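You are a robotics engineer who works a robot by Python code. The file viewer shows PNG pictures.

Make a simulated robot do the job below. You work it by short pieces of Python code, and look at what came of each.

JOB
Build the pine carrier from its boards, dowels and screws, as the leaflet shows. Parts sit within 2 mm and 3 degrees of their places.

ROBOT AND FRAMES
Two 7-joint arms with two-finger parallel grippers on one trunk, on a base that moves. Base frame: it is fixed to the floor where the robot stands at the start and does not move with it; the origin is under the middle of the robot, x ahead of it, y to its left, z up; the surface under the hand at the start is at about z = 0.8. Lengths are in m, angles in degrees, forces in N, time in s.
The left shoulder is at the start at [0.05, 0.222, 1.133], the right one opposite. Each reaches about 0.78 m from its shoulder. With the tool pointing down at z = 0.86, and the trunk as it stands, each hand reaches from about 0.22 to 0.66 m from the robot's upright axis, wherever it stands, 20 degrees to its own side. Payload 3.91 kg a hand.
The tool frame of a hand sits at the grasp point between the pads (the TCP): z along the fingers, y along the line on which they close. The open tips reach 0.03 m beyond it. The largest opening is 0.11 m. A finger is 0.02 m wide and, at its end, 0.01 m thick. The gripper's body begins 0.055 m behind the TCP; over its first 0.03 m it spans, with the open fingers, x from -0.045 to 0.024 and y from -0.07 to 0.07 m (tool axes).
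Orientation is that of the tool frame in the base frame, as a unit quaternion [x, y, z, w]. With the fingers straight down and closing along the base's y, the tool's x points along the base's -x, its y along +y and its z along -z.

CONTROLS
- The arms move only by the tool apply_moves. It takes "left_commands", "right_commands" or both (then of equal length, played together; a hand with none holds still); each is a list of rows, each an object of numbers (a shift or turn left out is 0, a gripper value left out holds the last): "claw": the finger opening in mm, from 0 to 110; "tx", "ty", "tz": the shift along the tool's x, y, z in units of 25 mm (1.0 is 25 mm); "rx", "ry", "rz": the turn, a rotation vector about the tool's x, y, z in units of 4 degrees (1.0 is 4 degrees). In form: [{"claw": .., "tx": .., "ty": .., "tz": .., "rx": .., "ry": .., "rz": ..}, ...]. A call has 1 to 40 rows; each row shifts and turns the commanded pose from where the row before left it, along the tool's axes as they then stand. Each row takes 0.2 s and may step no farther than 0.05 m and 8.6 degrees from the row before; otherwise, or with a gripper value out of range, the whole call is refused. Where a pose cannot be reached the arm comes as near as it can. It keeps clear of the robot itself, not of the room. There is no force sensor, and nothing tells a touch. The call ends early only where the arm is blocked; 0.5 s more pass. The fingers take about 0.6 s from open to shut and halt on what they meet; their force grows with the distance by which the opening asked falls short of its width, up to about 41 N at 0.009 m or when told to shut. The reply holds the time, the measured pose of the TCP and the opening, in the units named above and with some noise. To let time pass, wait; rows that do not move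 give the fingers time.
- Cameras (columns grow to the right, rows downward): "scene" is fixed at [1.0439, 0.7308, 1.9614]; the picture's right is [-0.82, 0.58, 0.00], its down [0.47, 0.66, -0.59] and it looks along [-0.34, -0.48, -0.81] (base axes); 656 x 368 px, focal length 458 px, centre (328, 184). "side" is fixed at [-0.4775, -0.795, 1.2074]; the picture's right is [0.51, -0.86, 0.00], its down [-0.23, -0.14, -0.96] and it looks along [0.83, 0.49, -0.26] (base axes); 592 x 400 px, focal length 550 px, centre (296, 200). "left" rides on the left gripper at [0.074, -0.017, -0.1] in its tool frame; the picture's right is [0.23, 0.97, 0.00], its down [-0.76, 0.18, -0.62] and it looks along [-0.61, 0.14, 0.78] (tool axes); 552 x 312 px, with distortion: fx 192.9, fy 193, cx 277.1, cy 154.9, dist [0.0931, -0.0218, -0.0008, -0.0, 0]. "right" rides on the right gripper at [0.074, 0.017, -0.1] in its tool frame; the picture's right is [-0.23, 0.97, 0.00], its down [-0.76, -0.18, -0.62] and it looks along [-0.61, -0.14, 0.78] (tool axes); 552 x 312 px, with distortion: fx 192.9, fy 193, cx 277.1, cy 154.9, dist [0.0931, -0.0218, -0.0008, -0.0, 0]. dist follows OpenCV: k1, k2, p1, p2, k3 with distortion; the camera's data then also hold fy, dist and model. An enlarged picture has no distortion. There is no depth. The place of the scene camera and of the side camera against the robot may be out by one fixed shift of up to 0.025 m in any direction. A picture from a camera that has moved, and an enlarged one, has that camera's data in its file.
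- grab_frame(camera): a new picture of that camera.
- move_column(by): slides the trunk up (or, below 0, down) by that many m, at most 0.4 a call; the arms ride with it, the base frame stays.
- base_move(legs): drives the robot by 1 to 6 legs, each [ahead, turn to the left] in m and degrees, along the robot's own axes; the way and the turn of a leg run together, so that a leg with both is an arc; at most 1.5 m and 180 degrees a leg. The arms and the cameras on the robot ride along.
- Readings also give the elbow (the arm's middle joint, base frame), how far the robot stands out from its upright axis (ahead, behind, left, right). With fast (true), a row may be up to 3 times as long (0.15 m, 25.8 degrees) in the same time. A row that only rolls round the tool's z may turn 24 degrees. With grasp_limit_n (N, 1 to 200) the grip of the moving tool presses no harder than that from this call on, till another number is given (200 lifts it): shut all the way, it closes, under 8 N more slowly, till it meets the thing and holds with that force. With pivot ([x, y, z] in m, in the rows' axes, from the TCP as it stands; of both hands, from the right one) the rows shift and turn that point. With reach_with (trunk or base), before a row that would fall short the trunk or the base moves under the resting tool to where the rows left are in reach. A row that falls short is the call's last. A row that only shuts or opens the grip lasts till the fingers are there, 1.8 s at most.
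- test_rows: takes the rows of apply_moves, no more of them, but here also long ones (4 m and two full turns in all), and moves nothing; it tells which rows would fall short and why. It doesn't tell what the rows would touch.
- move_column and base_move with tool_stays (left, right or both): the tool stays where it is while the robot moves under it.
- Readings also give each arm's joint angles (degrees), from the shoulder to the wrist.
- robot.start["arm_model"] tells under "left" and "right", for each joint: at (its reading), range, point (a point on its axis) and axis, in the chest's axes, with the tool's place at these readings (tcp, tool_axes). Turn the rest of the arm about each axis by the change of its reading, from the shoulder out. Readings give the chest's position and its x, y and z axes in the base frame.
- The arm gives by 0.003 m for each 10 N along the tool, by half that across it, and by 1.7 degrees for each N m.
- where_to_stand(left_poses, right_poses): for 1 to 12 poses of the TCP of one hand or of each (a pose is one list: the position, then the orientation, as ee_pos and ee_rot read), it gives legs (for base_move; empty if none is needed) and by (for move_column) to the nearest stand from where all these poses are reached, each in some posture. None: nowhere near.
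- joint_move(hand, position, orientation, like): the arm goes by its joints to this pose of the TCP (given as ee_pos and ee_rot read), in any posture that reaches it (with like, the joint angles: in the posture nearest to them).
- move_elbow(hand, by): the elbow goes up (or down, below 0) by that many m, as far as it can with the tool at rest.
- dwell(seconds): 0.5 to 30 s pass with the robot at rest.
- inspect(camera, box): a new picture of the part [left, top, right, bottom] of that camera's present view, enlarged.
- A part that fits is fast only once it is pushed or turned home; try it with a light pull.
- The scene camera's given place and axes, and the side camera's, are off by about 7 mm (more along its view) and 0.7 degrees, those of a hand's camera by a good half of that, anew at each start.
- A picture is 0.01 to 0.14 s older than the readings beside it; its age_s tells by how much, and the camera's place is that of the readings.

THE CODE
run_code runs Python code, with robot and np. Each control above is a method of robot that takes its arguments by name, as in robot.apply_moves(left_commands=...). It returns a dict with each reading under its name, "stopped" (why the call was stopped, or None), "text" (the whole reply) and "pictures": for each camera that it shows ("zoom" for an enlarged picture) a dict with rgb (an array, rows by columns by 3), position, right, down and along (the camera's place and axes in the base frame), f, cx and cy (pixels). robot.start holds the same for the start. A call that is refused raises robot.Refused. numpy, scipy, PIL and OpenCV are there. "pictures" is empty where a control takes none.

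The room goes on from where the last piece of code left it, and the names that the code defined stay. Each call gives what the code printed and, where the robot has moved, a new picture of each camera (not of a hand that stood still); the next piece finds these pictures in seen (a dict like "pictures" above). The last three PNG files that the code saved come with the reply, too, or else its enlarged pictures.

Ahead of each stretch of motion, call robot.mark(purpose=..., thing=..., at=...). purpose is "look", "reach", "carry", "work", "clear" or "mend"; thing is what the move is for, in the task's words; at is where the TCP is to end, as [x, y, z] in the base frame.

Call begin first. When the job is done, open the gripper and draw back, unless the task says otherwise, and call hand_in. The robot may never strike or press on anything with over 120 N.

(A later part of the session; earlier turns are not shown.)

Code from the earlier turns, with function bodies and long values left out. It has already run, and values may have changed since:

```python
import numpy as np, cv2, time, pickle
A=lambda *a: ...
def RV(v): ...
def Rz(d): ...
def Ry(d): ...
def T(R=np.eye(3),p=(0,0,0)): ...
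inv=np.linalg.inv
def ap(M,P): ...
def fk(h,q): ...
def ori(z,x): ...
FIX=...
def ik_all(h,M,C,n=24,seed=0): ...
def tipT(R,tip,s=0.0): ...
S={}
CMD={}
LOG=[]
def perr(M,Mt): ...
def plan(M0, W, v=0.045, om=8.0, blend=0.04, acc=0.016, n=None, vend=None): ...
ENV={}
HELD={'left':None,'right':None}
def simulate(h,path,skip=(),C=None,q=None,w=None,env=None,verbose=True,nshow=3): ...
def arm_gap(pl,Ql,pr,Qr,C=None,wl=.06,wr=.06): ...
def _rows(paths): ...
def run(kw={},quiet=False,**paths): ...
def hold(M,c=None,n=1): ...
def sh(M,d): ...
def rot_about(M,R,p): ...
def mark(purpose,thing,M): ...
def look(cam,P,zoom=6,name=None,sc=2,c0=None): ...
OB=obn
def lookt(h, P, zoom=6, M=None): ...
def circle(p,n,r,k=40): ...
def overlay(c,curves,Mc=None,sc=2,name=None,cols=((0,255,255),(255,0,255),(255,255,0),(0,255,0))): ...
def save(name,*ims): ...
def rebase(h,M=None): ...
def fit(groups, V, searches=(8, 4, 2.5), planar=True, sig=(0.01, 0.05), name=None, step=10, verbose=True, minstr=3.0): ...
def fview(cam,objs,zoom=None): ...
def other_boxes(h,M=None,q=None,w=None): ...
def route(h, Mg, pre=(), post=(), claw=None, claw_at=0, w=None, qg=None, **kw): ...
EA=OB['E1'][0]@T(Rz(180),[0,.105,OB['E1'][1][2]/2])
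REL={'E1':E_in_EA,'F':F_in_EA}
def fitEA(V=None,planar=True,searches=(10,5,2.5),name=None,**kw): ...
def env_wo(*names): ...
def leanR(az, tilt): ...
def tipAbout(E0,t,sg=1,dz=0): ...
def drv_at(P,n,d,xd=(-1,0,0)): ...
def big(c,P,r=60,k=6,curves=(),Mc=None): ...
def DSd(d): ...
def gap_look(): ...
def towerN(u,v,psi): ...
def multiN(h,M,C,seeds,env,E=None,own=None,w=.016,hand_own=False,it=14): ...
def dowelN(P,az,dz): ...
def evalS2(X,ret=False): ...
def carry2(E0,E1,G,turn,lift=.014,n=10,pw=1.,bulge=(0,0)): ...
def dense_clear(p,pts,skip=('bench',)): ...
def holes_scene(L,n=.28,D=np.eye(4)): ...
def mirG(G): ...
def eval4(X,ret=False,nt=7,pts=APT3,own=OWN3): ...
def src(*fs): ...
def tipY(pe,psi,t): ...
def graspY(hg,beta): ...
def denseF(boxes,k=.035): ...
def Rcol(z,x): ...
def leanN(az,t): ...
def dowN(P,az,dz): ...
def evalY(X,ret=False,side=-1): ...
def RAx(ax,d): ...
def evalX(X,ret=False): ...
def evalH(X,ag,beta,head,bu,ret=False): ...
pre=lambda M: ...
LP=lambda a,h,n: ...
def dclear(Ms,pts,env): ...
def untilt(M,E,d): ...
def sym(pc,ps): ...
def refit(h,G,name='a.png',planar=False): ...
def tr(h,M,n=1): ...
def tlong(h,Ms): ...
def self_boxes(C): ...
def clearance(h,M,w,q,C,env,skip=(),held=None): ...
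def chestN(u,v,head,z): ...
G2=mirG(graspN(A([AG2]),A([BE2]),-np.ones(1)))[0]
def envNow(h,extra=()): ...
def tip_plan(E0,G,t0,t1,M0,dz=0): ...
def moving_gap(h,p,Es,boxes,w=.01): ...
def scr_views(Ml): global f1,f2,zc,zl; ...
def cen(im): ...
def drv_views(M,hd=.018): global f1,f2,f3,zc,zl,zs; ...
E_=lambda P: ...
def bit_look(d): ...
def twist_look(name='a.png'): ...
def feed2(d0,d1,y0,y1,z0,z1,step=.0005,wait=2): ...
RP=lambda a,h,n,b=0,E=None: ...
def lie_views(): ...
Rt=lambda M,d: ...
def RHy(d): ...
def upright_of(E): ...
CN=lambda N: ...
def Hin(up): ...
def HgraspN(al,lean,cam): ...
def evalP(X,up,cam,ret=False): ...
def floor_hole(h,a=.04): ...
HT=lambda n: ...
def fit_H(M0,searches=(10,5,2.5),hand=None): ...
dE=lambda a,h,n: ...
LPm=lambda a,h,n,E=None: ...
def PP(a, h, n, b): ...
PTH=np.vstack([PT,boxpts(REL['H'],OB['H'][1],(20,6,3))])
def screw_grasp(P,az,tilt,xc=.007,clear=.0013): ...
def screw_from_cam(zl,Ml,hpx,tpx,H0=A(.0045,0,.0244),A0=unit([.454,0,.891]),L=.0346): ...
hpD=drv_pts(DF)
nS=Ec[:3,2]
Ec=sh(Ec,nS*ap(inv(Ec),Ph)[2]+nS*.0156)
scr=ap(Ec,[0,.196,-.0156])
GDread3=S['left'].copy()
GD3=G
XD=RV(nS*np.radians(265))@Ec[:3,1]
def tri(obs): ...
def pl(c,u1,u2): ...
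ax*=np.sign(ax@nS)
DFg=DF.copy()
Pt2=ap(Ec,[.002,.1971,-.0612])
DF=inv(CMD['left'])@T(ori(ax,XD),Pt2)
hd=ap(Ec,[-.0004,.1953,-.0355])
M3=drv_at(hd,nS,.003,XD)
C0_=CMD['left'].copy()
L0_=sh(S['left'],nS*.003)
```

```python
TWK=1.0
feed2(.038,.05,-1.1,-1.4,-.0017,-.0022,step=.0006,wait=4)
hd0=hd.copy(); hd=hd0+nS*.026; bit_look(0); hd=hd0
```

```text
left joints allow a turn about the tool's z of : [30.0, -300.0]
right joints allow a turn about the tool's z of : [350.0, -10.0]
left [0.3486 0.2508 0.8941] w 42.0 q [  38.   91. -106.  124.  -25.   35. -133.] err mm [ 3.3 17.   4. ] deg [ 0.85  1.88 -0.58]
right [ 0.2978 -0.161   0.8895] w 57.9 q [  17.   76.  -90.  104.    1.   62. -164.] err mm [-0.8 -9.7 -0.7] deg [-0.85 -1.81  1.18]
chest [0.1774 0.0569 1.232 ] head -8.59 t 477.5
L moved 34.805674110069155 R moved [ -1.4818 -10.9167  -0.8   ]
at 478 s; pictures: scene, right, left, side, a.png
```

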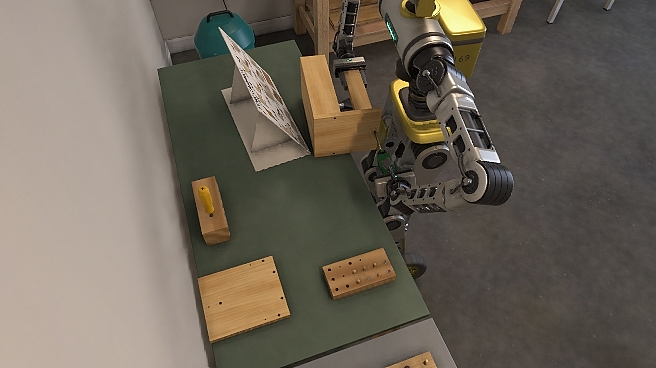

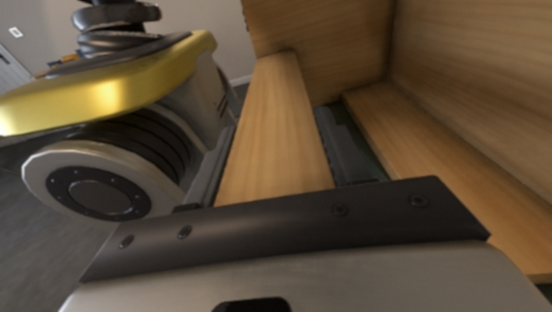

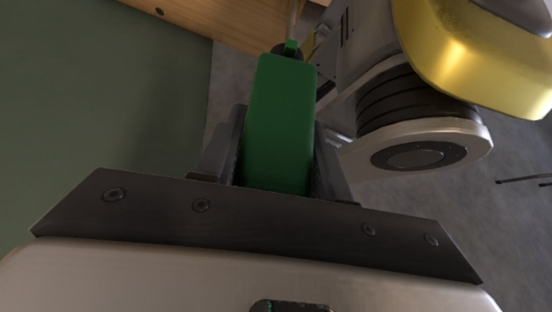

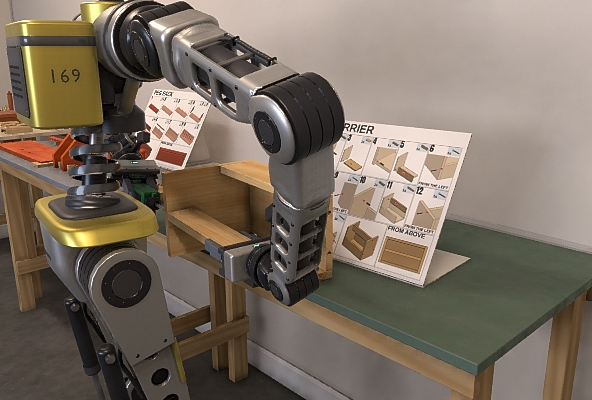

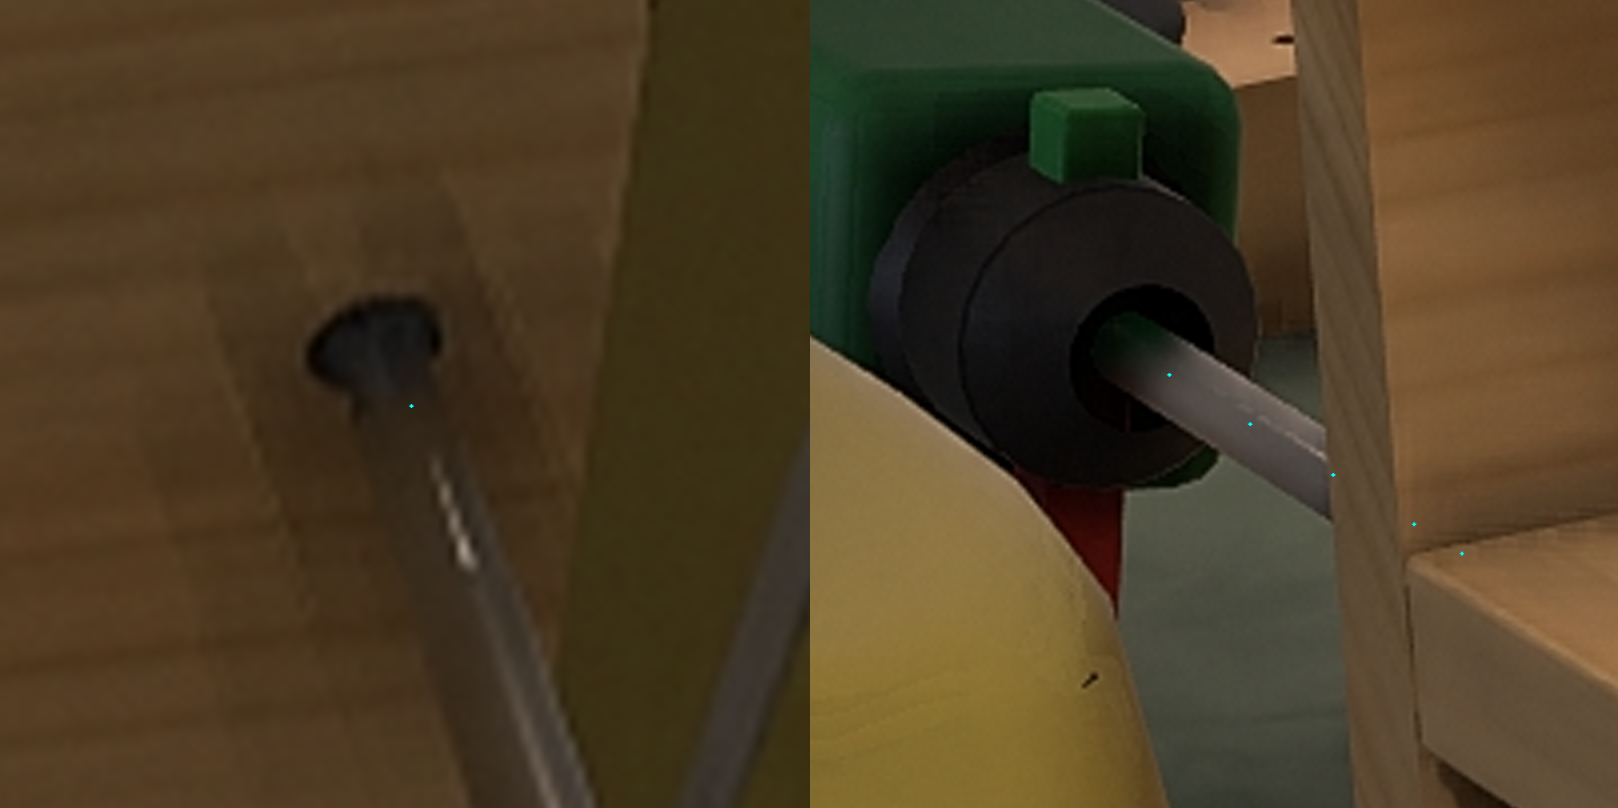

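```python
feed2(.05,.053,-1.4,-1.4,-.0022,-.0024,step=.0008,wait=3)
hd=hd0+nS*.03; bit_look(0); hd=hd0
```

```text
left joints allow a turn about the tool's z of : [30.0, -300.0]
right joints allow a turn about the tool's z of : [350.0, -10.0]
left [0.3474 0.2486 0.8948] w 42.0 q [  38.   91. -106.  124.  -26.   34. -132.] err mm [ 2.7 17.7  4.9] deg [ 0.94  1.51 -0.75]
right [ 0.2967 -0.1624  0.8889] w 57.9 q [  17.   76.  -90.  104.    1.   62. -164.] err mm [ -2.  -11.   -1.3] deg [-0.92 -1.64  0.89]
chest [0.1774 0.0569 1.232 ] head -8.59 t 479.0
L moved 37.15260573948273 R moved [ -2.6526 -12.2875  -1.4   ]
at 479 s; pictures: scene, right, side, a.png
```

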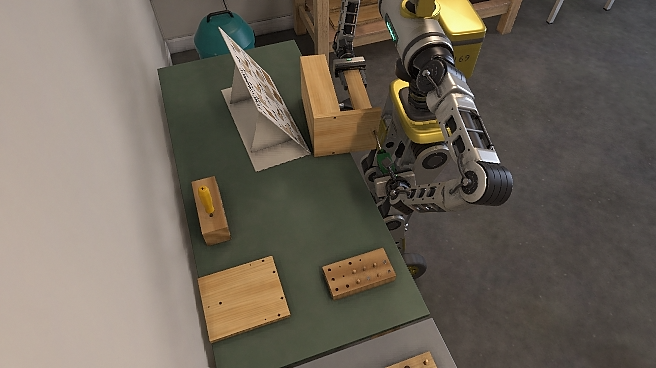

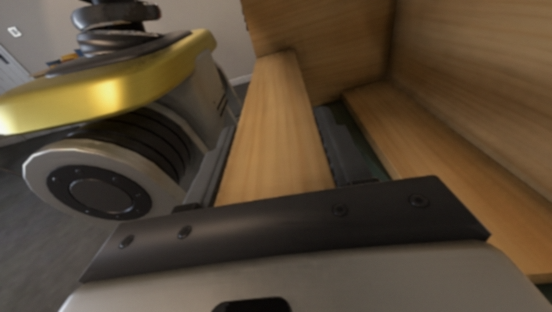

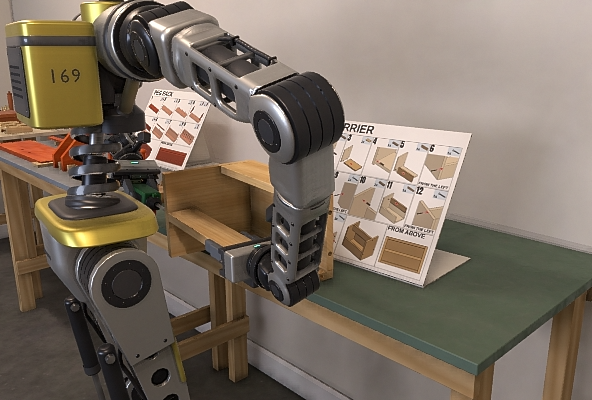

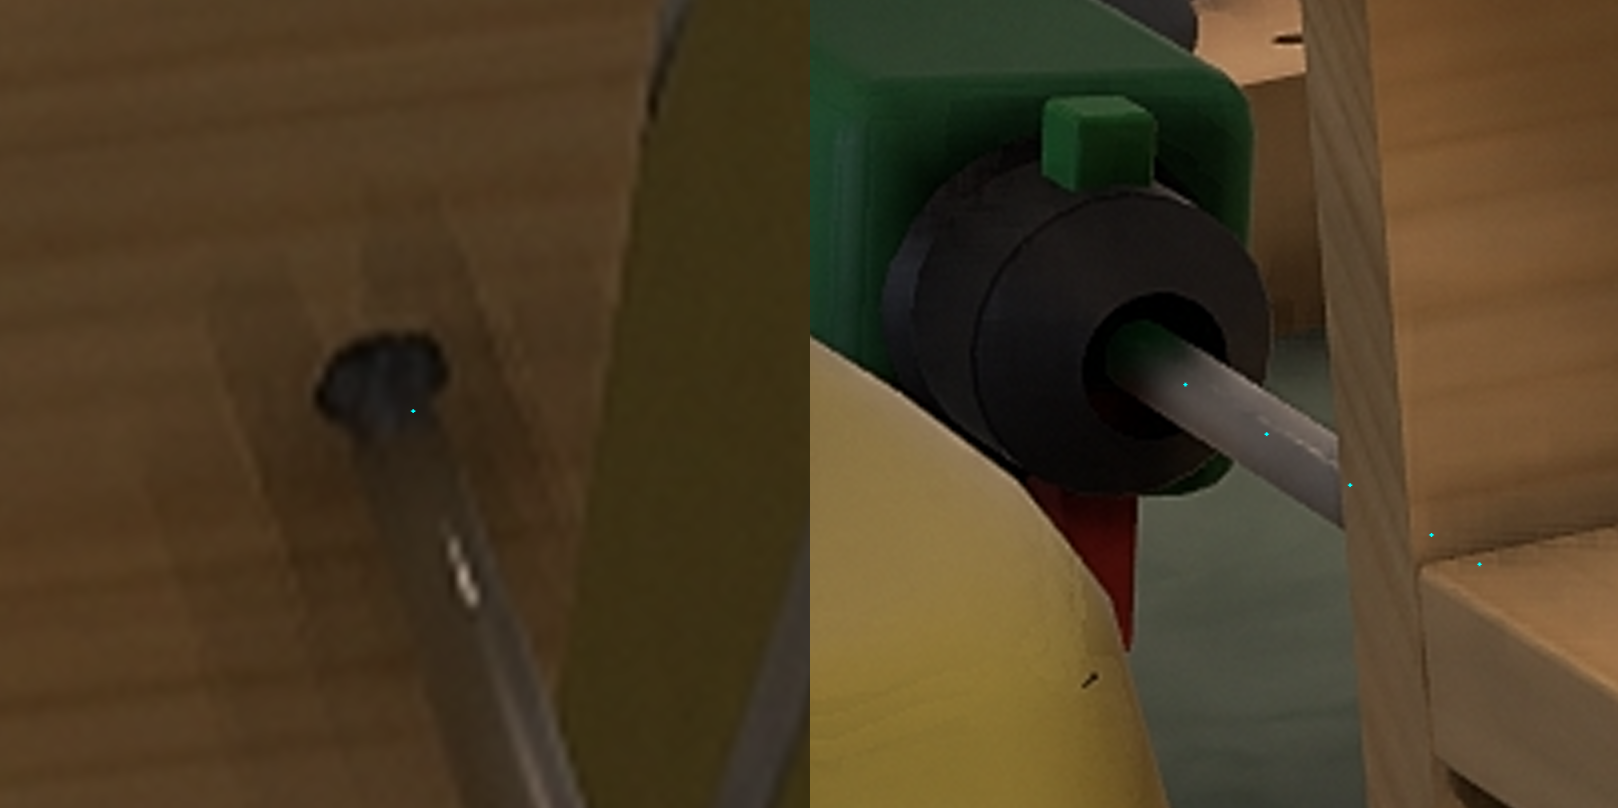

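```python
Bk=DSd(-.045); mark('clear','screw',Bk)
pL=plan(CMD['left'],[DSd(.022),Bk],v=.012,acc=.005,blend=.005); k=[min(1,(i+1)/4) for i in range(len(pL))]
run(left=pL,right=[(RHy(-1.4*(1-a)),None) for a in k])
fitEA(lie_views(),planar=True,searches=(8,4,2.5),name='b.png'); print(perr(EA,Ec)); Ec=EA.copy(); ENV.update({k:OB[k] for k in REL}); nS=Ec[:3,2]; scr=ap(Ec,[0,.196,-.0156])
zc=look('scene',scr,6); zc2=look('scene',ap(Ec,[.082,.064,-.0156]),6); zs=look('side',ap(Ec,[0,.19,0]),6)
save('a.png',np.hstack([big(zc,scr,30,9)[0],big(zc2,ap(Ec,[.082,.064,-.0156]),30,9)[0],big(zs,ap(Ec,[0,.19,0]),90,3,[ap(Ec,[[.009,.2095,0],[.009,.1515,0],[-.009,.2095,0]])])[0]]))
```

```text
left joints allow a turn about the tool's z of : [30.0, -320.0]
right joints allow a turn about the tool's z of : [350.0, -10.0]
left [0.3609 0.3295 0.8991] w 42.0 q [  38.   98. -104.  113.  -20.   51. -142.] err mm [0.8 1.9 6.8] deg [ 0.39  0.5  -0.12]
right [ 0.2978 -0.1511  0.8911] w 57.9 q [  16.   75.  -90.  105.    1.   60. -165.] err mm [-0.8  0.3  1.3] deg [-0.28 -0.07 -0.81]
chest [0.176  0.0579 1.2326] head -8.60 t 481.3
fit ['E1', 'F', 'S1', 'S2', 'H'] moved mm [ 0.36 -3.61  0.  ] deg [ 0.   -0.   -0.62] n 452 sd [0.  0.  0.  0.  0.  0.3]
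   med px 0.43, share within 1 px 0.77
   End A centre [0.4112 0.0582 0.8898] a [ 0. -0.  1.] n [-0.167 -0.986 -0.   ] psi 119.11
(array([ 1.4059, -4.6049,  0.004 ]), array([ 0.    , -0.0001, -0.6192]))
at 481 s; pictures: scene, right, left, side, b.png, a.png
```

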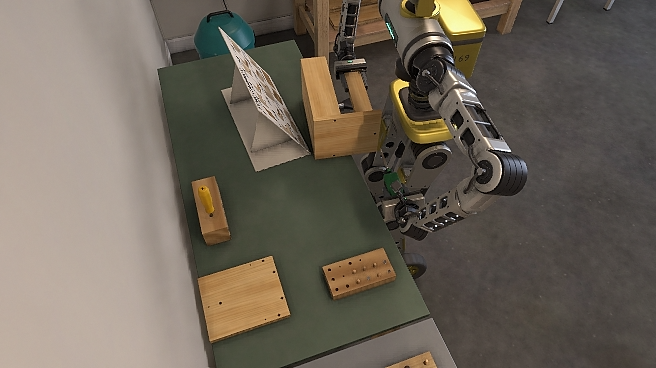

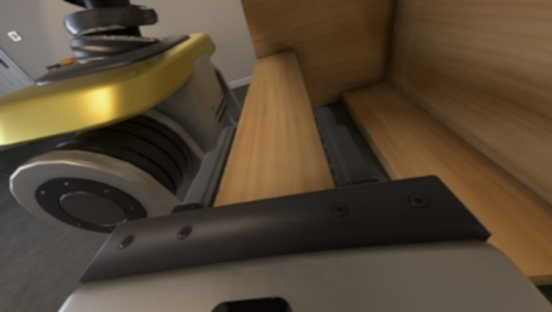

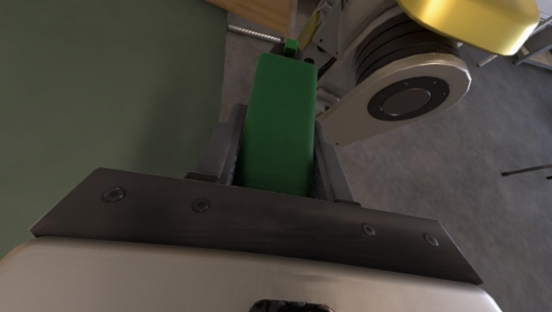

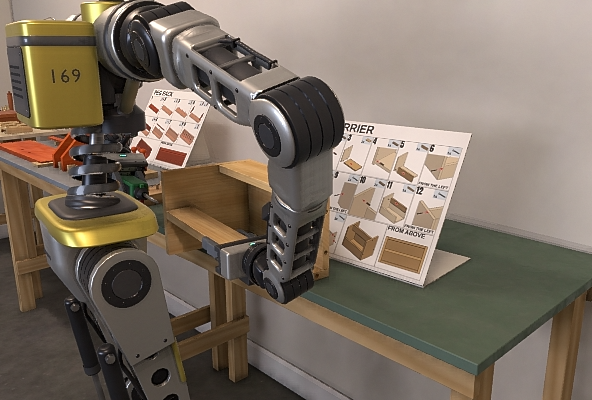

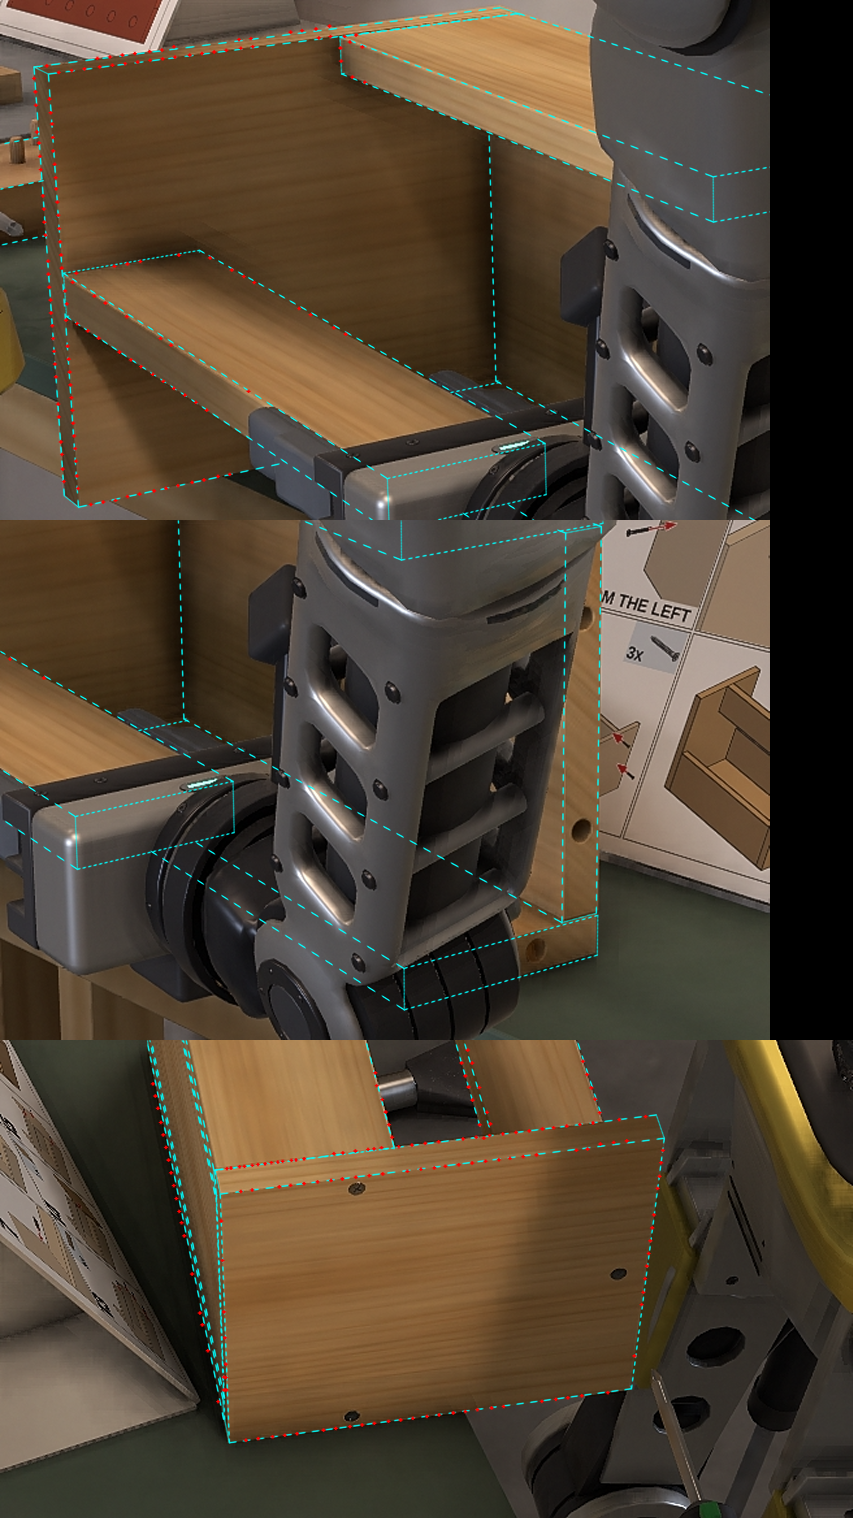

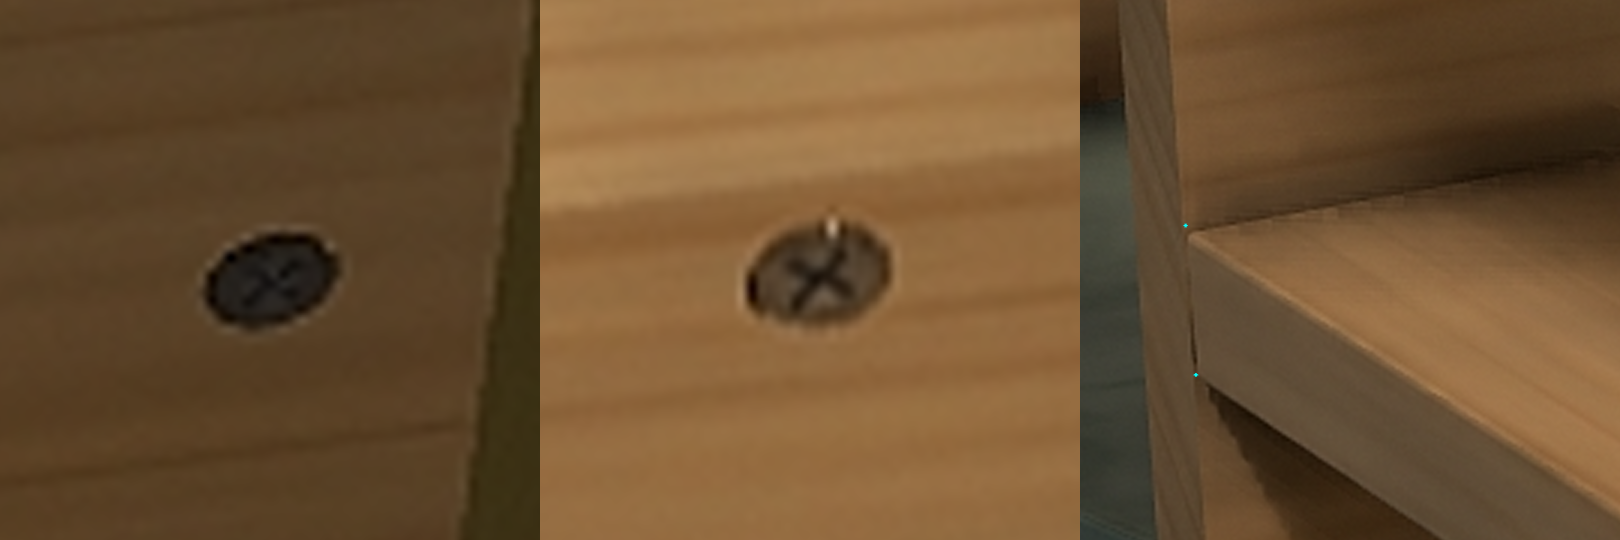

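```python
import inspect as _i, linecache
fn=tlong.__code__.co_filename; print(fn)
ks=[k for k in linecache.cache if k[:6]==fn[:6]]; print(len(ks),ks[:3],ks[-2:])
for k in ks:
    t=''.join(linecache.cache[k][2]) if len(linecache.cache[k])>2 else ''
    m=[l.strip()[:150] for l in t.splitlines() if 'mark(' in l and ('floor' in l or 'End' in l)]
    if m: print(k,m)
```

```text
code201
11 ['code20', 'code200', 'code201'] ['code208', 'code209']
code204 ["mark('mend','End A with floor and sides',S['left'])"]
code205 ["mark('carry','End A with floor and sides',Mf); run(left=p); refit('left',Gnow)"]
at 481 s; pictures: none, as the robot has not moved
```

```python
ks=sorted([k for k in linecache.cache if k.startswith('code')],key=lambda k:int(k[4:])); print(len(ks),ks[0],ks[-1])
CODE={int(k[4:]):''.join(linecache.cache[k][2]) for k in ks if len(linecache.cache[k])>2}
for k,t in CODE.items():
    m=[l.strip()[:130] for l in t.splitlines() if 'mark(' in l and ('floor' in l.lower() or 'end a' in l.lower()) and k<120]
    if m: print(k,m)
```

```text
309 code0 code308
35 ["mark('reach','floor board',K0)", "mark('carry','floor board',K1)"]
39 ["mark('reach','floor board',PN)"]
40 ["mark('carry','floor board',sh(PN,[0.2,.05,.17]))"]
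42 ["mark('carry','floor board',Ftool(0))"]
44 ["mark('work','floor board',Ftool(.009))"]
47 ["mark('clear','floor board',M2)"]
49 ["mark('reach','floor board',TP0)"]
50 ["mark('work','floor board',sh(TP0,[0,0,-.025]))"]
57 ["mark('work','floor board',U)"]
59 ["mark('carry','end board with floor',Tt)"]
94 ["mark('reach','floor',TFL)"]
96 ["mark('carry','frame (end, floor and side)',W[-1])"]
98 ["mark('reach','screw and floor',PSC)"]
102 ["mark('reach','screw and floor',GSC)"]
at 481 s; pictures: none, as the robot has not moved
```

```python
M_,P_,Ax_=fk('left',S['leftq']); Pw=ap(S['C'],P_); print(Pw.round(3)); print('upper',np.linalg.norm(Pw[3]-Pw[1]),'fore',np.linalg.norm(Pw[5]-Pw[3]),'hand',np.linalg.norm(ap(S['C'],M_[:3,3])-Pw[5]))
print({k:v for k,v in LOG[-1].items() if 'stand' in k or 'trunk' in k})
E2p=OB['E2'][0].copy(); fit([['E2']],[fview('scene',['E2']),fview('side',['E2'])],searches=(8,3)); print(OB['E2'][0].round(4),OB['E2'][1])
HELD_keep=HELD['left']
for dz in (0,-.1):
    C=sh(S['C'],[0,0,dz]); print('trunk',dz)
    for tip in ([.77,.449],[.80,.449],[.852,.449],[.97,.38],[.97,.449]):
        o=[]
        for tl in (0,15,30,45,60):
            az=np.degrees(np.arctan2(.277-tip[1],.21-tip[0])) if False else 180
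            R=leanR(az,tl)@Rz(180); M=tipT(R,[*tip,.8156 if tip[0]<.9 else .808]); qs=ik_all('left',M,C,8)
            o.append(round(max(np.degrees(q[3]) for q in qs)) if qs else None)
        print(tip,o)
```

```text
[[0.249 0.206 1.233]
 [0.259 0.27  1.233]
 [0.265 0.359 1.242]
 [0.287 0.567 1.246]
 [0.324 0.556 1.16 ]
 [0.393 0.493 0.988]
 [0.384 0.446 0.962]]
upper 0.29834437263996283 fore 0.2887280040782098 hand 0.1899999900507008
{'trunk travel left (down, up)': [-0.474, 0.008], 'stands out': [0.293, 0.293, 0.575, 0.565]}
fit ['E2'] moved mm [-0.03  0.07  0.  ] deg [-0.   -0.   -0.01] n 127 sd [0.1 0.  0.  0.  0.  0.6]
   med px 0.07, share within 1 px 1.00
[[ 1.      0.002  -0.      0.8519]
 [-0.002   1.      0.      0.4492]
 [ 0.     -0.      1.      0.8076]
 [ 0.      0.      0.      1.    ]] [0.21   0.18   0.0156]
trunk 0
[0.77, 0.449] [30, 59, 73, 79, 79]
[0.8, 0.449] [None, 46, 64, 71, 71]
[0.852, 0.449] [None, None, 41, 54, 55]
[0.97, 0.38] [None, None, None, None, None]
[0.97, 0.449] [None, None, None, None, None]
trunk -0.1
[0.77, 0.449] [49, 71, 86, 94, 96]
[0.8, 0.449] [28, 60, 77, 86, 89]
[0.852, 0.449] [None, 31, 58, 71, 76]
[0.97, 0.38] [None, None, None, None, 32]
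[0.97, 0.449] [None, None, None, None, None]
at 481 s; pictures: 1439_zoom.png, 1440_zoom.png
```

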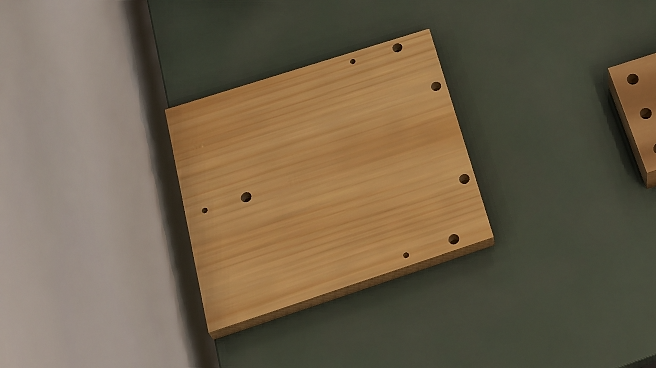

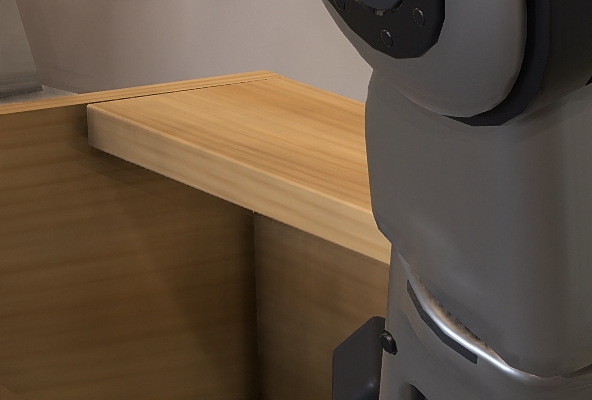

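```python
print({k:((REL[k][:3,3]*1e3).round(1).tolist(),(np.abs(REL[k][:3,:3])@OB[k][1]*1e3).round(1).tolist()) for k in REL})
LIFT=sh(GD3,[0,0,.083]); P1=sh(LIFT,[-.07,.03,.012])
W=route('left',P1,post=[LIFT],w=.042,held=hpD[::2],qg=[96,24,-104,68,-104,70,-122])
pL=plan(CMD['left'],W,blend=.015,vend=.008); QL,L=simulate('left',pL,nshow=5)
HF=sh(Ec@G2,nS*.092)
WR=[RP(0,.1805,.33),(RP(.006,.10,.337),45),HF]
pR=hold(CMD['right'],76)+plan(CMD['right'],WR,blend=.012,vend=.01); QR,L2=simulate('right',pR,nshow=6); print(arm_gap(pL,QL,pR,QR))
R_,n=_rows({'left':pL,'right':pR}); t=robot.test_rows(**R_)['text']; print(t)
```

```text
{'E1': ([-0.0, 105.0, -7.8], [180.0, 210.0, 15.6]), 'F': ([0.0, 8.0, 140.0], [146.3, 15.6, 280.0]), 'S1': ([-82.0, 42.0, 140.0], [15.7, 85.0, 280.0]), 'S2': ([82.0, 42.0, 140.0], [15.7, 85.0, 280.0]), 'H': ([0.0, 180.5, 140.0], [18.0, 58.0, 280.0])}
optpath left costs [0.037] len 0.53 q end [  95.   34.  -96.   81. -109.   72. -120.]
left 22 rows; ik err 0.0 mm; limit margin (31, 7, 0); q end [  91.   18.  -93.   50. -107.   68. -135.] clear [(21, 'held', 'holder', 21), (28, 'held', 'yellow', 18), (41, 'held', 'torso', 0), (45, 'held', 'E1', 3), (48, 'held', 'bench', 3)]
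right 10 rows; ik err 0.0 mm; limit margin (8, 7, 3); q end [  33.   64.  -82.   68.    1.   89. -140.] clear [(0, 'body', 'H', 0), (1, 'tip', 'torso', 0), (8, 'tip', 'H', 1), (17, 'tip', 'F', 8), (36, 'wrist', 'bench', 9), (41, 'box', 'bench', 6)]
(0.416, 'tip', 'tip', 0)
every row is in reach
at 481 s; pictures: scene, side
```

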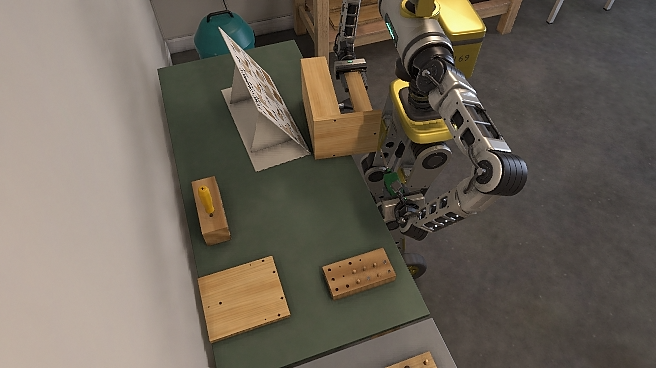

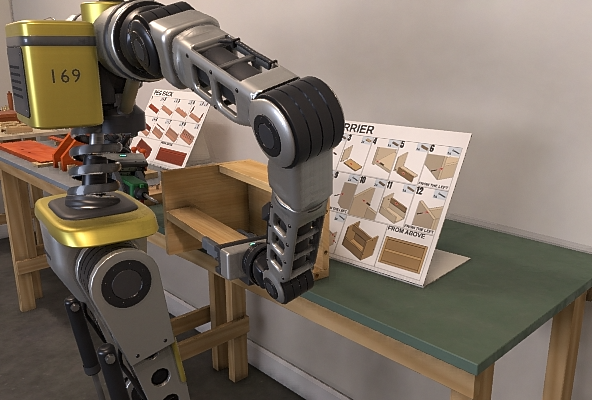

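```python
pR=hold(CMD['right'],68)+plan(CMD['right'],WR,blend=.012,vend=.01)
mark('carry','driver',GD3)
run(left=pL,right=pR)
print('L reading - grasp reading',(S['left'][:3,3]-GDread3[:3,3])*1e3,perr(S['left'],GDread3)[1])
tpE=ap(S['left'],DFg[:3,3]); HO=A(.8786,.124,.869); zc=look('scene',HO+[0,0,.01],6); zl=lookt('left',HO+[0,0,.02],4)
save('a.png',np.hstack([big(zc,HO+[0,0,.012],45,7,[circle(HO,[0,0,1],.005,12),tpE[None]])[0],overlay(zl,[circle(HO,[0,0,1],.005,12)])[:630,200:900]]))
fitEA(lie_views(),planar=True,searches=(8,4,2.5)); print(perr(EA,Ec)); Ec=EA.copy(); ENV.update({k:OB[k] for k in REL}); nS=Ec[:3,2]
MtR,imR=floor_hole('right',.04); print('R true-cmd',perr(MtR,sh(Ec@G2,nS*.092)))
```

```text
left joints allow a turn about the tool's z of : [30.0, -310.0]
right joints allow a turn about the tool's z of : [330.0, -40.0]
left [0.876  0.1212 1.065 ] w 42.0 q [  92.   17.  -94.   50. -106.   68. -135.] err mm [ 1.3 -2.3  0. ] deg [ 0.26  0.1  -0.47]
right [ 0.4527 -0.2773  0.9057] w 44.9 q [  33.   64.  -82.   68.    1.   89. -140.] err mm [0.  1.4 0.9] deg [ 0.13 -0.45  0.12]
chest [0.1764 0.0579 1.2337] head -8.59 t 486.3
L reading - grasp reading [ 2.3006 -2.9862 85.1   ] [ 0.0075 -0.4751 -0.2487]
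fit ['E1', 'F', 'S1', 'S2', 'H'] moved mm [ 1.49 -0.38  0.  ] deg [ 0.   -0.    0.35] n 423 sd [0.  0.1 0.  0.  0.  0.3]
   med px 0.45, share within 1 px 0.68
   End A centre [0.412  0.0578 0.8898] a [ 0. -0.  1.] n [-0.161 -0.987 -0.   ] psi 105.67
(array([0.9028, 0.1786, 0.0014]), array([ 0.0001, -0.    ,  0.3454]))
true-read by floor hole (a,h,n) mm [-0.88 -0.16 -0.  ] r 3.80 sc 0.74
R true-cmd (array([-2.6392,  1.5848,  0.0119]), array([ 0.1345, -0.4466, -0.2297]))
at 486 s; pictures: scene, right, left, side, a.png
```

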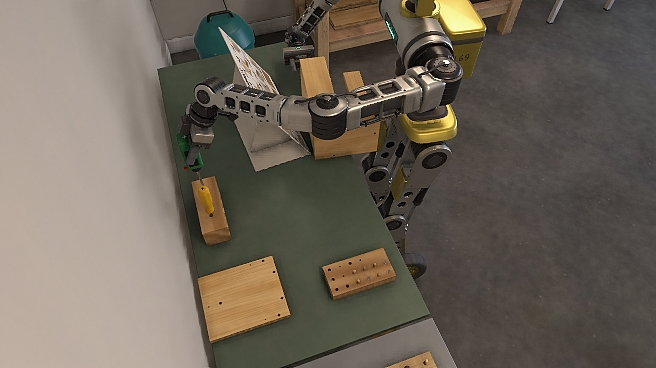

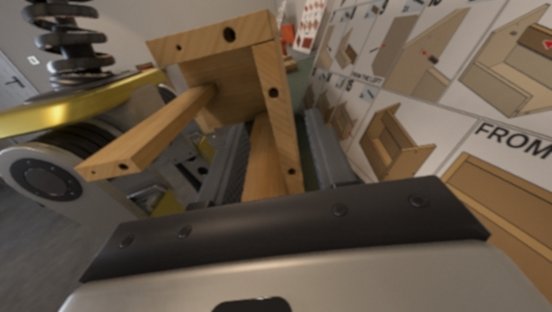

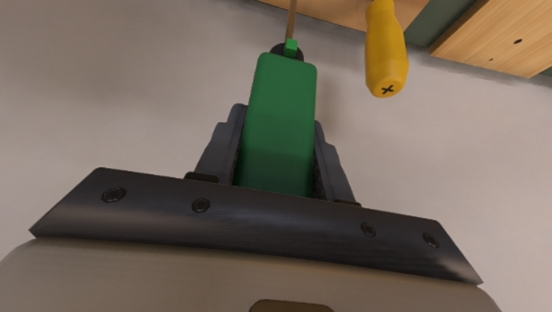

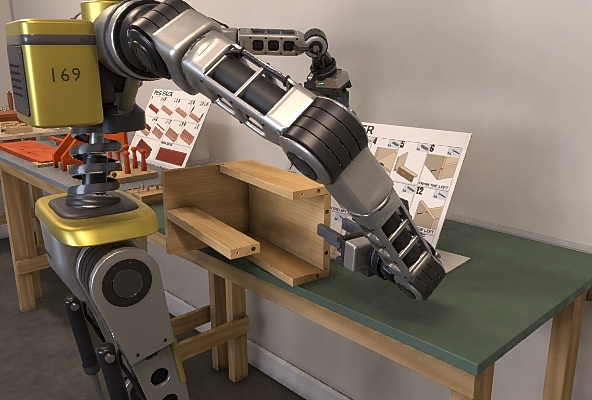

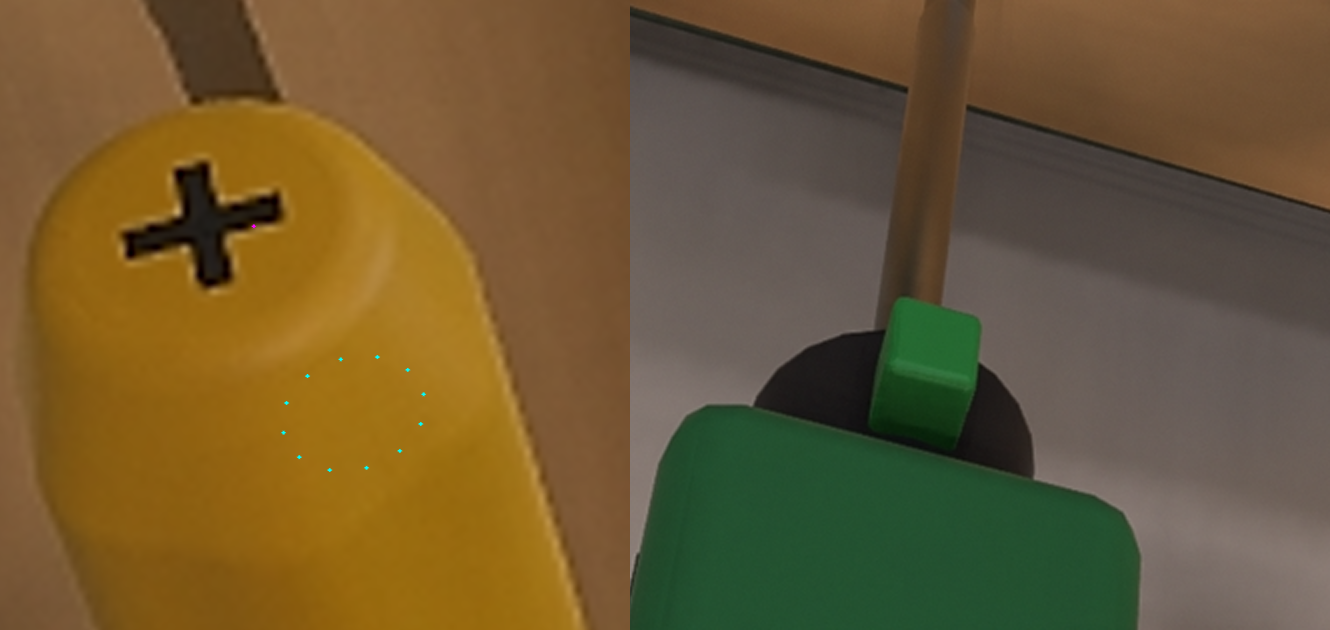

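```python
rebase('right',MtR); GR=Ec@G2
pR=plan(CMD['right'],[sh(GR,nS*.06),GR],blend=.01,vend=.012)+hold(GR,0)
M1=rot_about(sh(CMD['left'],[-.002,.002,-.017]),Ry(.3),CMD['left'][:3,3]); pL=plan(CMD['left'],[M1],acc=.005)
run(left=pL,right=pR)
e=(ap(S['left'],DFg[:3,3])-ap(GDread3,DFg[:3,3])); print('tip vs grasp',e*1e3,'R grip',(inv(Ec)@S['right'])[:3,3]*1e3)
```

```text
left joints allow a turn about the tool's z of : [30.0, -310.0]
right joints allow a turn about the tool's z of : [330.0, -40.0]
left [0.873  0.124  1.0472] w 42.0 q [  90.   18.  -94.   50. -106.   67. -135.] err mm [ 0.4 -1.5 -0.8] deg [ 0.38  0.52 -0.42]
right [ 0.469  -0.1885  0.9063] w 15.9 q [  32.   60.  -81.   81.   -1.   73. -139.] err mm [-1.3 -0.4  1.5] deg [ 0.38  0.19 -0.02]
chest [0.1763 0.0578 1.2337] head -8.60 t 488.1
tip vs grasp [-1.4413  0.3049 67.2901] R grip [ 16.4919   9.1887 233.8903]
at 488 s; pictures: scene, right, left, side
```

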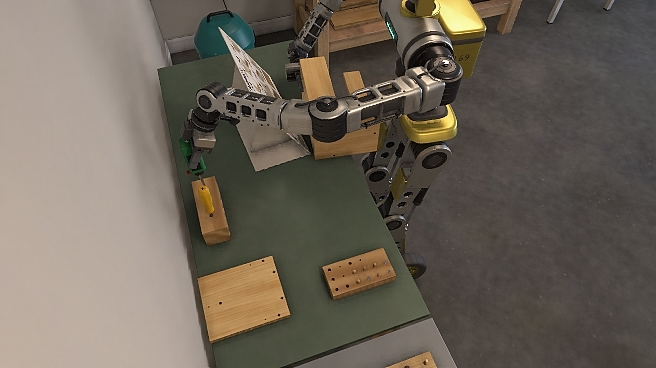

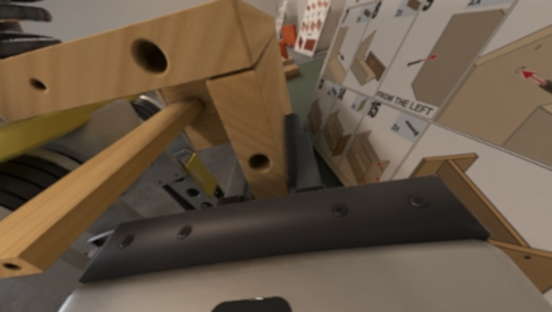

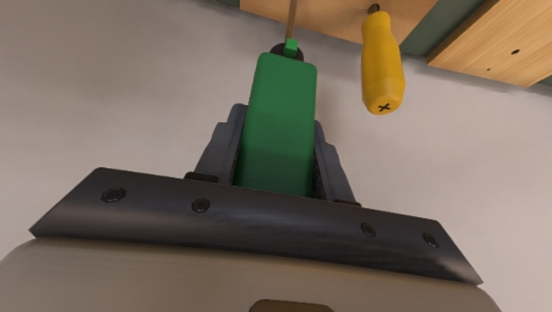

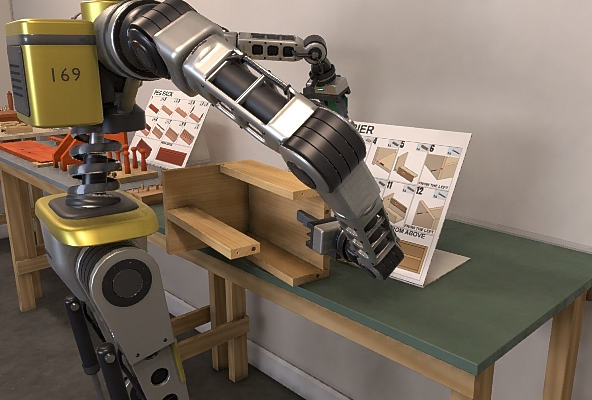

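```python
M2=sh(CMD['left'],[.0006,0,-.0668])
run(left=plan(CMD['left'],[M2],v=.015,acc=.005)); e=(ap(S['left'],DFg[:3,3])-ap(GDread3,DFg[:3,3])); print('tip vs grasp',e*1e3)
fitEA(lie_views(),planar=True,searches=(8,4,2.5)); print(perr(EA,Ec)); Ec=EA.copy(); ENV.update({k:OB[k] for k in REL})
ET5=tipAbout(Ec@T(),0,-1); p0=ap(Ec,[-.09,0,-.0156]); ET5=rot_about(Ec,RV(Ec[:3,1]*np.radians(90)),p0); print(ET5.round(3)); print(perr(tipAbout(ET5,90,-1),Ec))
GRc=inv(Ec)@CMD['right']; pT=tip_plan(ET5,GRc,90,0,CMD['right']); Es=[m@inv(GRc) for m,c in pT]; print(dclear(Es,PTH,{k:v for k,v in envNow('right').items() if not k.startswith('other')}),len(pT))
```

```text
left joints allow a turn about the tool's z of : [40.0, -320.0]
left [0.8743 0.1232 0.9806] w 42.0 q [  84.   16.  -96.   47. -109.   60. -134.] err mm [ 1.1 -2.3 -0.6] deg [ 0.43  0.16 -0.43]
chest [0.1764 0.0578 1.2337] head -8.60 t 489.9
tip vs grasp [ 0.9414 -0.4295  0.7101]
fit ['E1', 'F', 'S1', 'S2', 'H'] moved mm [ 0.15 -0.11  0.  ] deg [ 0.    0.   -0.06] n 416 sd [0.  0.1 0.  0.  0.  0.3]
   med px 0.47, share within 1 px 0.67
   End A centre [0.4123 0.0577 0.8898] a [ 0. -0.  1.] n [-0.162 -0.987 -0.   ] psi 103.67
(array([ 0.2587, -0.2123,  0.0023]), array([ 0.0001,  0.    , -0.0626]))
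[[ 0.162 -0.987  0.     0.533]
 [ 0.987  0.162 -0.     0.145]
 [ 0.     0.     1.     0.815]
 [ 0.     0.     0.     1.   ]]
(array([-0.,  0.,  0.]), array([-0., -0.,  0.]))
[(10, 'plate'), (11, 'sheet'), (22, 'torso'), (37, 'chest')] 25
at 490 s; pictures: scene, left, side, 1456_zoom.png, 1457_zoom.png, 1458_zoom.png
```

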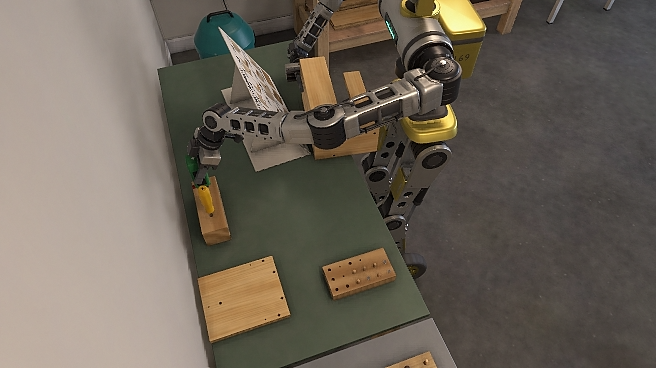

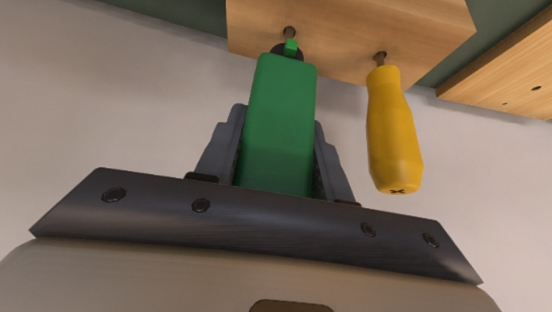

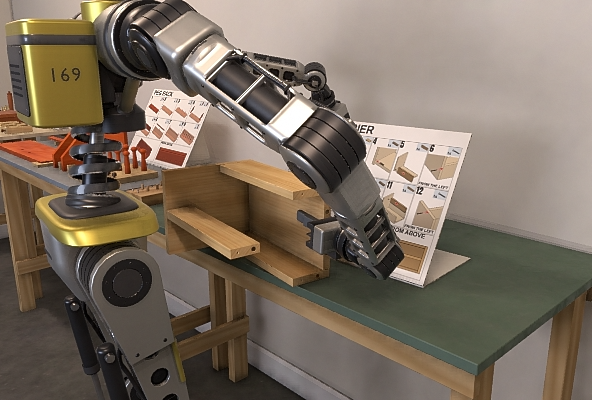

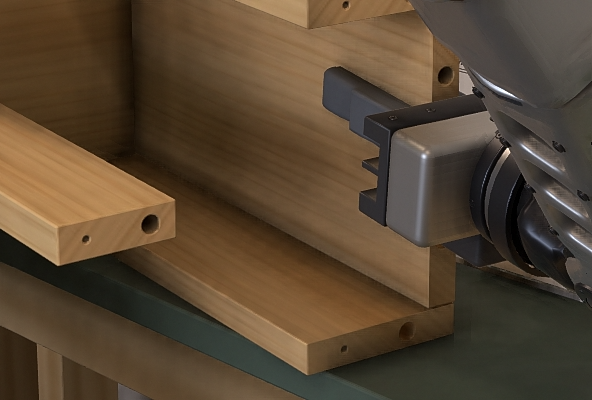

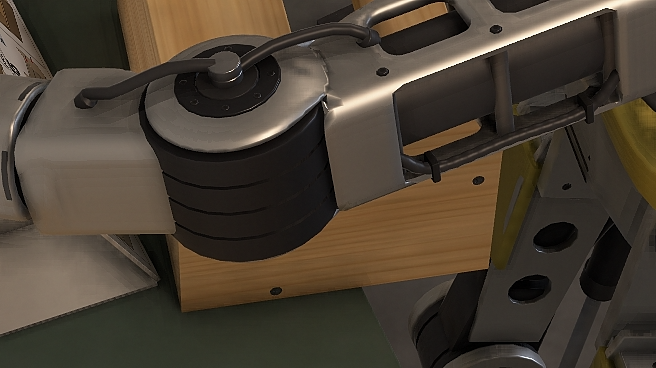

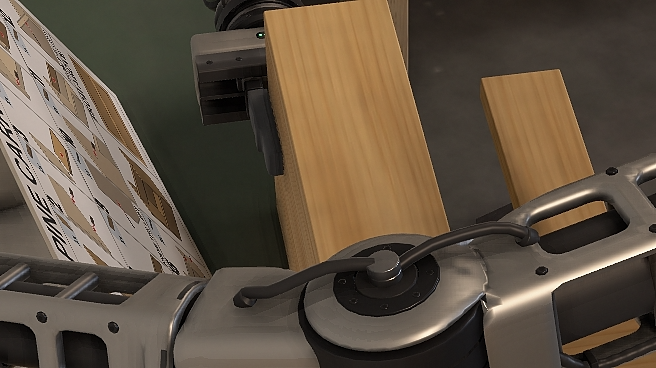

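```python
HELD['left']=None; GDread4=S['left'].copy(); Mo=CMD['left'].copy(); Bk=Mo@T(p=[0,0,-.09])
ENV['driver']=FIX['driver']
LW=T(LPm(0,0,0,ET5)[:3,:3],[.66,.38,1.15])
pL=hold(Mo,62)+plan(Mo,[Bk,(LW,40)],blend=.02)
pR=hold(CMD['right'],None,max(1,len(pL)-8))+pT
QL,L=simulate('left',pL[3:],w=.062,nshow=3); QL=[QL[0]]*3+QL; QR,L2=simulate('right',pR,env=env_wo(*REL),nshow=3); g=arm_gap(pL,QL,pR,QR); print(g)
Es=[m@inv(GRc) for m,c in pR]; worst=9
for i,E in enumerate(Es):
    j=min(i,len(pL)-1); B=other_boxes('right',pL[j][0],QL[j],.06); worst=min(worst,dclear([E],PTH[::3],B)[0][0]/1e3)
print('frame to left arm',worst)
R_,n=_rows({'left':pL,'right':pR}); t=robot.test_rows(**R_)['text']; print(t,n)
assert g[0]>.03 and worst>.03 and 'every' in t
mark('work','carrier frame',pT[-1][0]); GRr=inv(Ec)@S['right']
run(left=pL,right=pR)
refit('right',GRr); print(perr(EA,ET5))
```

```text
left 13 rows; ik err 0.0 mm; limit margin (10, 6, 12); q end [104.  69. -88.  94. -84. 105. -65.] clear [(8, 'tip', 'driver', 0), (49, 'tip', 'yellow', 0), (70, 'cam', 'sheet', 0)]
right 33 rows; ik err 0.0 mm; limit margin (11, 2, 32); q end [ 106.  -12. -104.   85.  -72.   69.    4.] clear [(36, 'wrist', 'bench', 0), (43, 'body', 'sheet', 0), (59, 'body', 'plate', 0)]
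(0.112, 'cam', 'cam', 32)
frame to left arm 0.08
every row is in reach 33
left joints allow a turn about the tool's z of : [100.0, -230.0]
right joints allow a turn about the tool's z of : [160.0, -170.0]
left [0.6658 0.3768 1.1534] w 42.5 q [105.  68. -88.  93. -84. 106. -65.] err mm [ 5.8 -3.2  3.4] deg [ 0.47  0.35 -0.35]
right [0.5292 0.1606 1.0537] w 15.9 q [ 108.  -12. -105.   85.  -71.   69.    3.] err mm [ 1.6 -0.4  5.1] deg [-0.6  -0.06 -0.14]
chest [0.1768 0.0584 1.2336] head -8.60 t 497.0
fit ['E1', 'F', 'S1', 'S2', 'H'] moved mm [-0.71  1.51 -2.9 ] deg [ 1.74 -0.08 -0.32] n 499 sd [0.  0.  0.  0.5 0.4 0.3]
   med px 0.36, share within 1 px 0.68
   End A centre [0.4321 0.161  0.8168] a [0.165 0.986 0.015] n [-0.004 -0.015  1.   ] psi -99.48
corners [[0.5209, 0.0552, 0.8001], [0.5505, 0.2327, 0.8028], [0.3976, 0.0758, 0.7998], [0.4273, 0.2533, 0.8026]]
(array([ 2.6316, -1.221 ,  1.6172]), array([ 0.8419, -0.2479, -0.1692]))
at 497 s; pictures: scene, right, left, side, a.png
```

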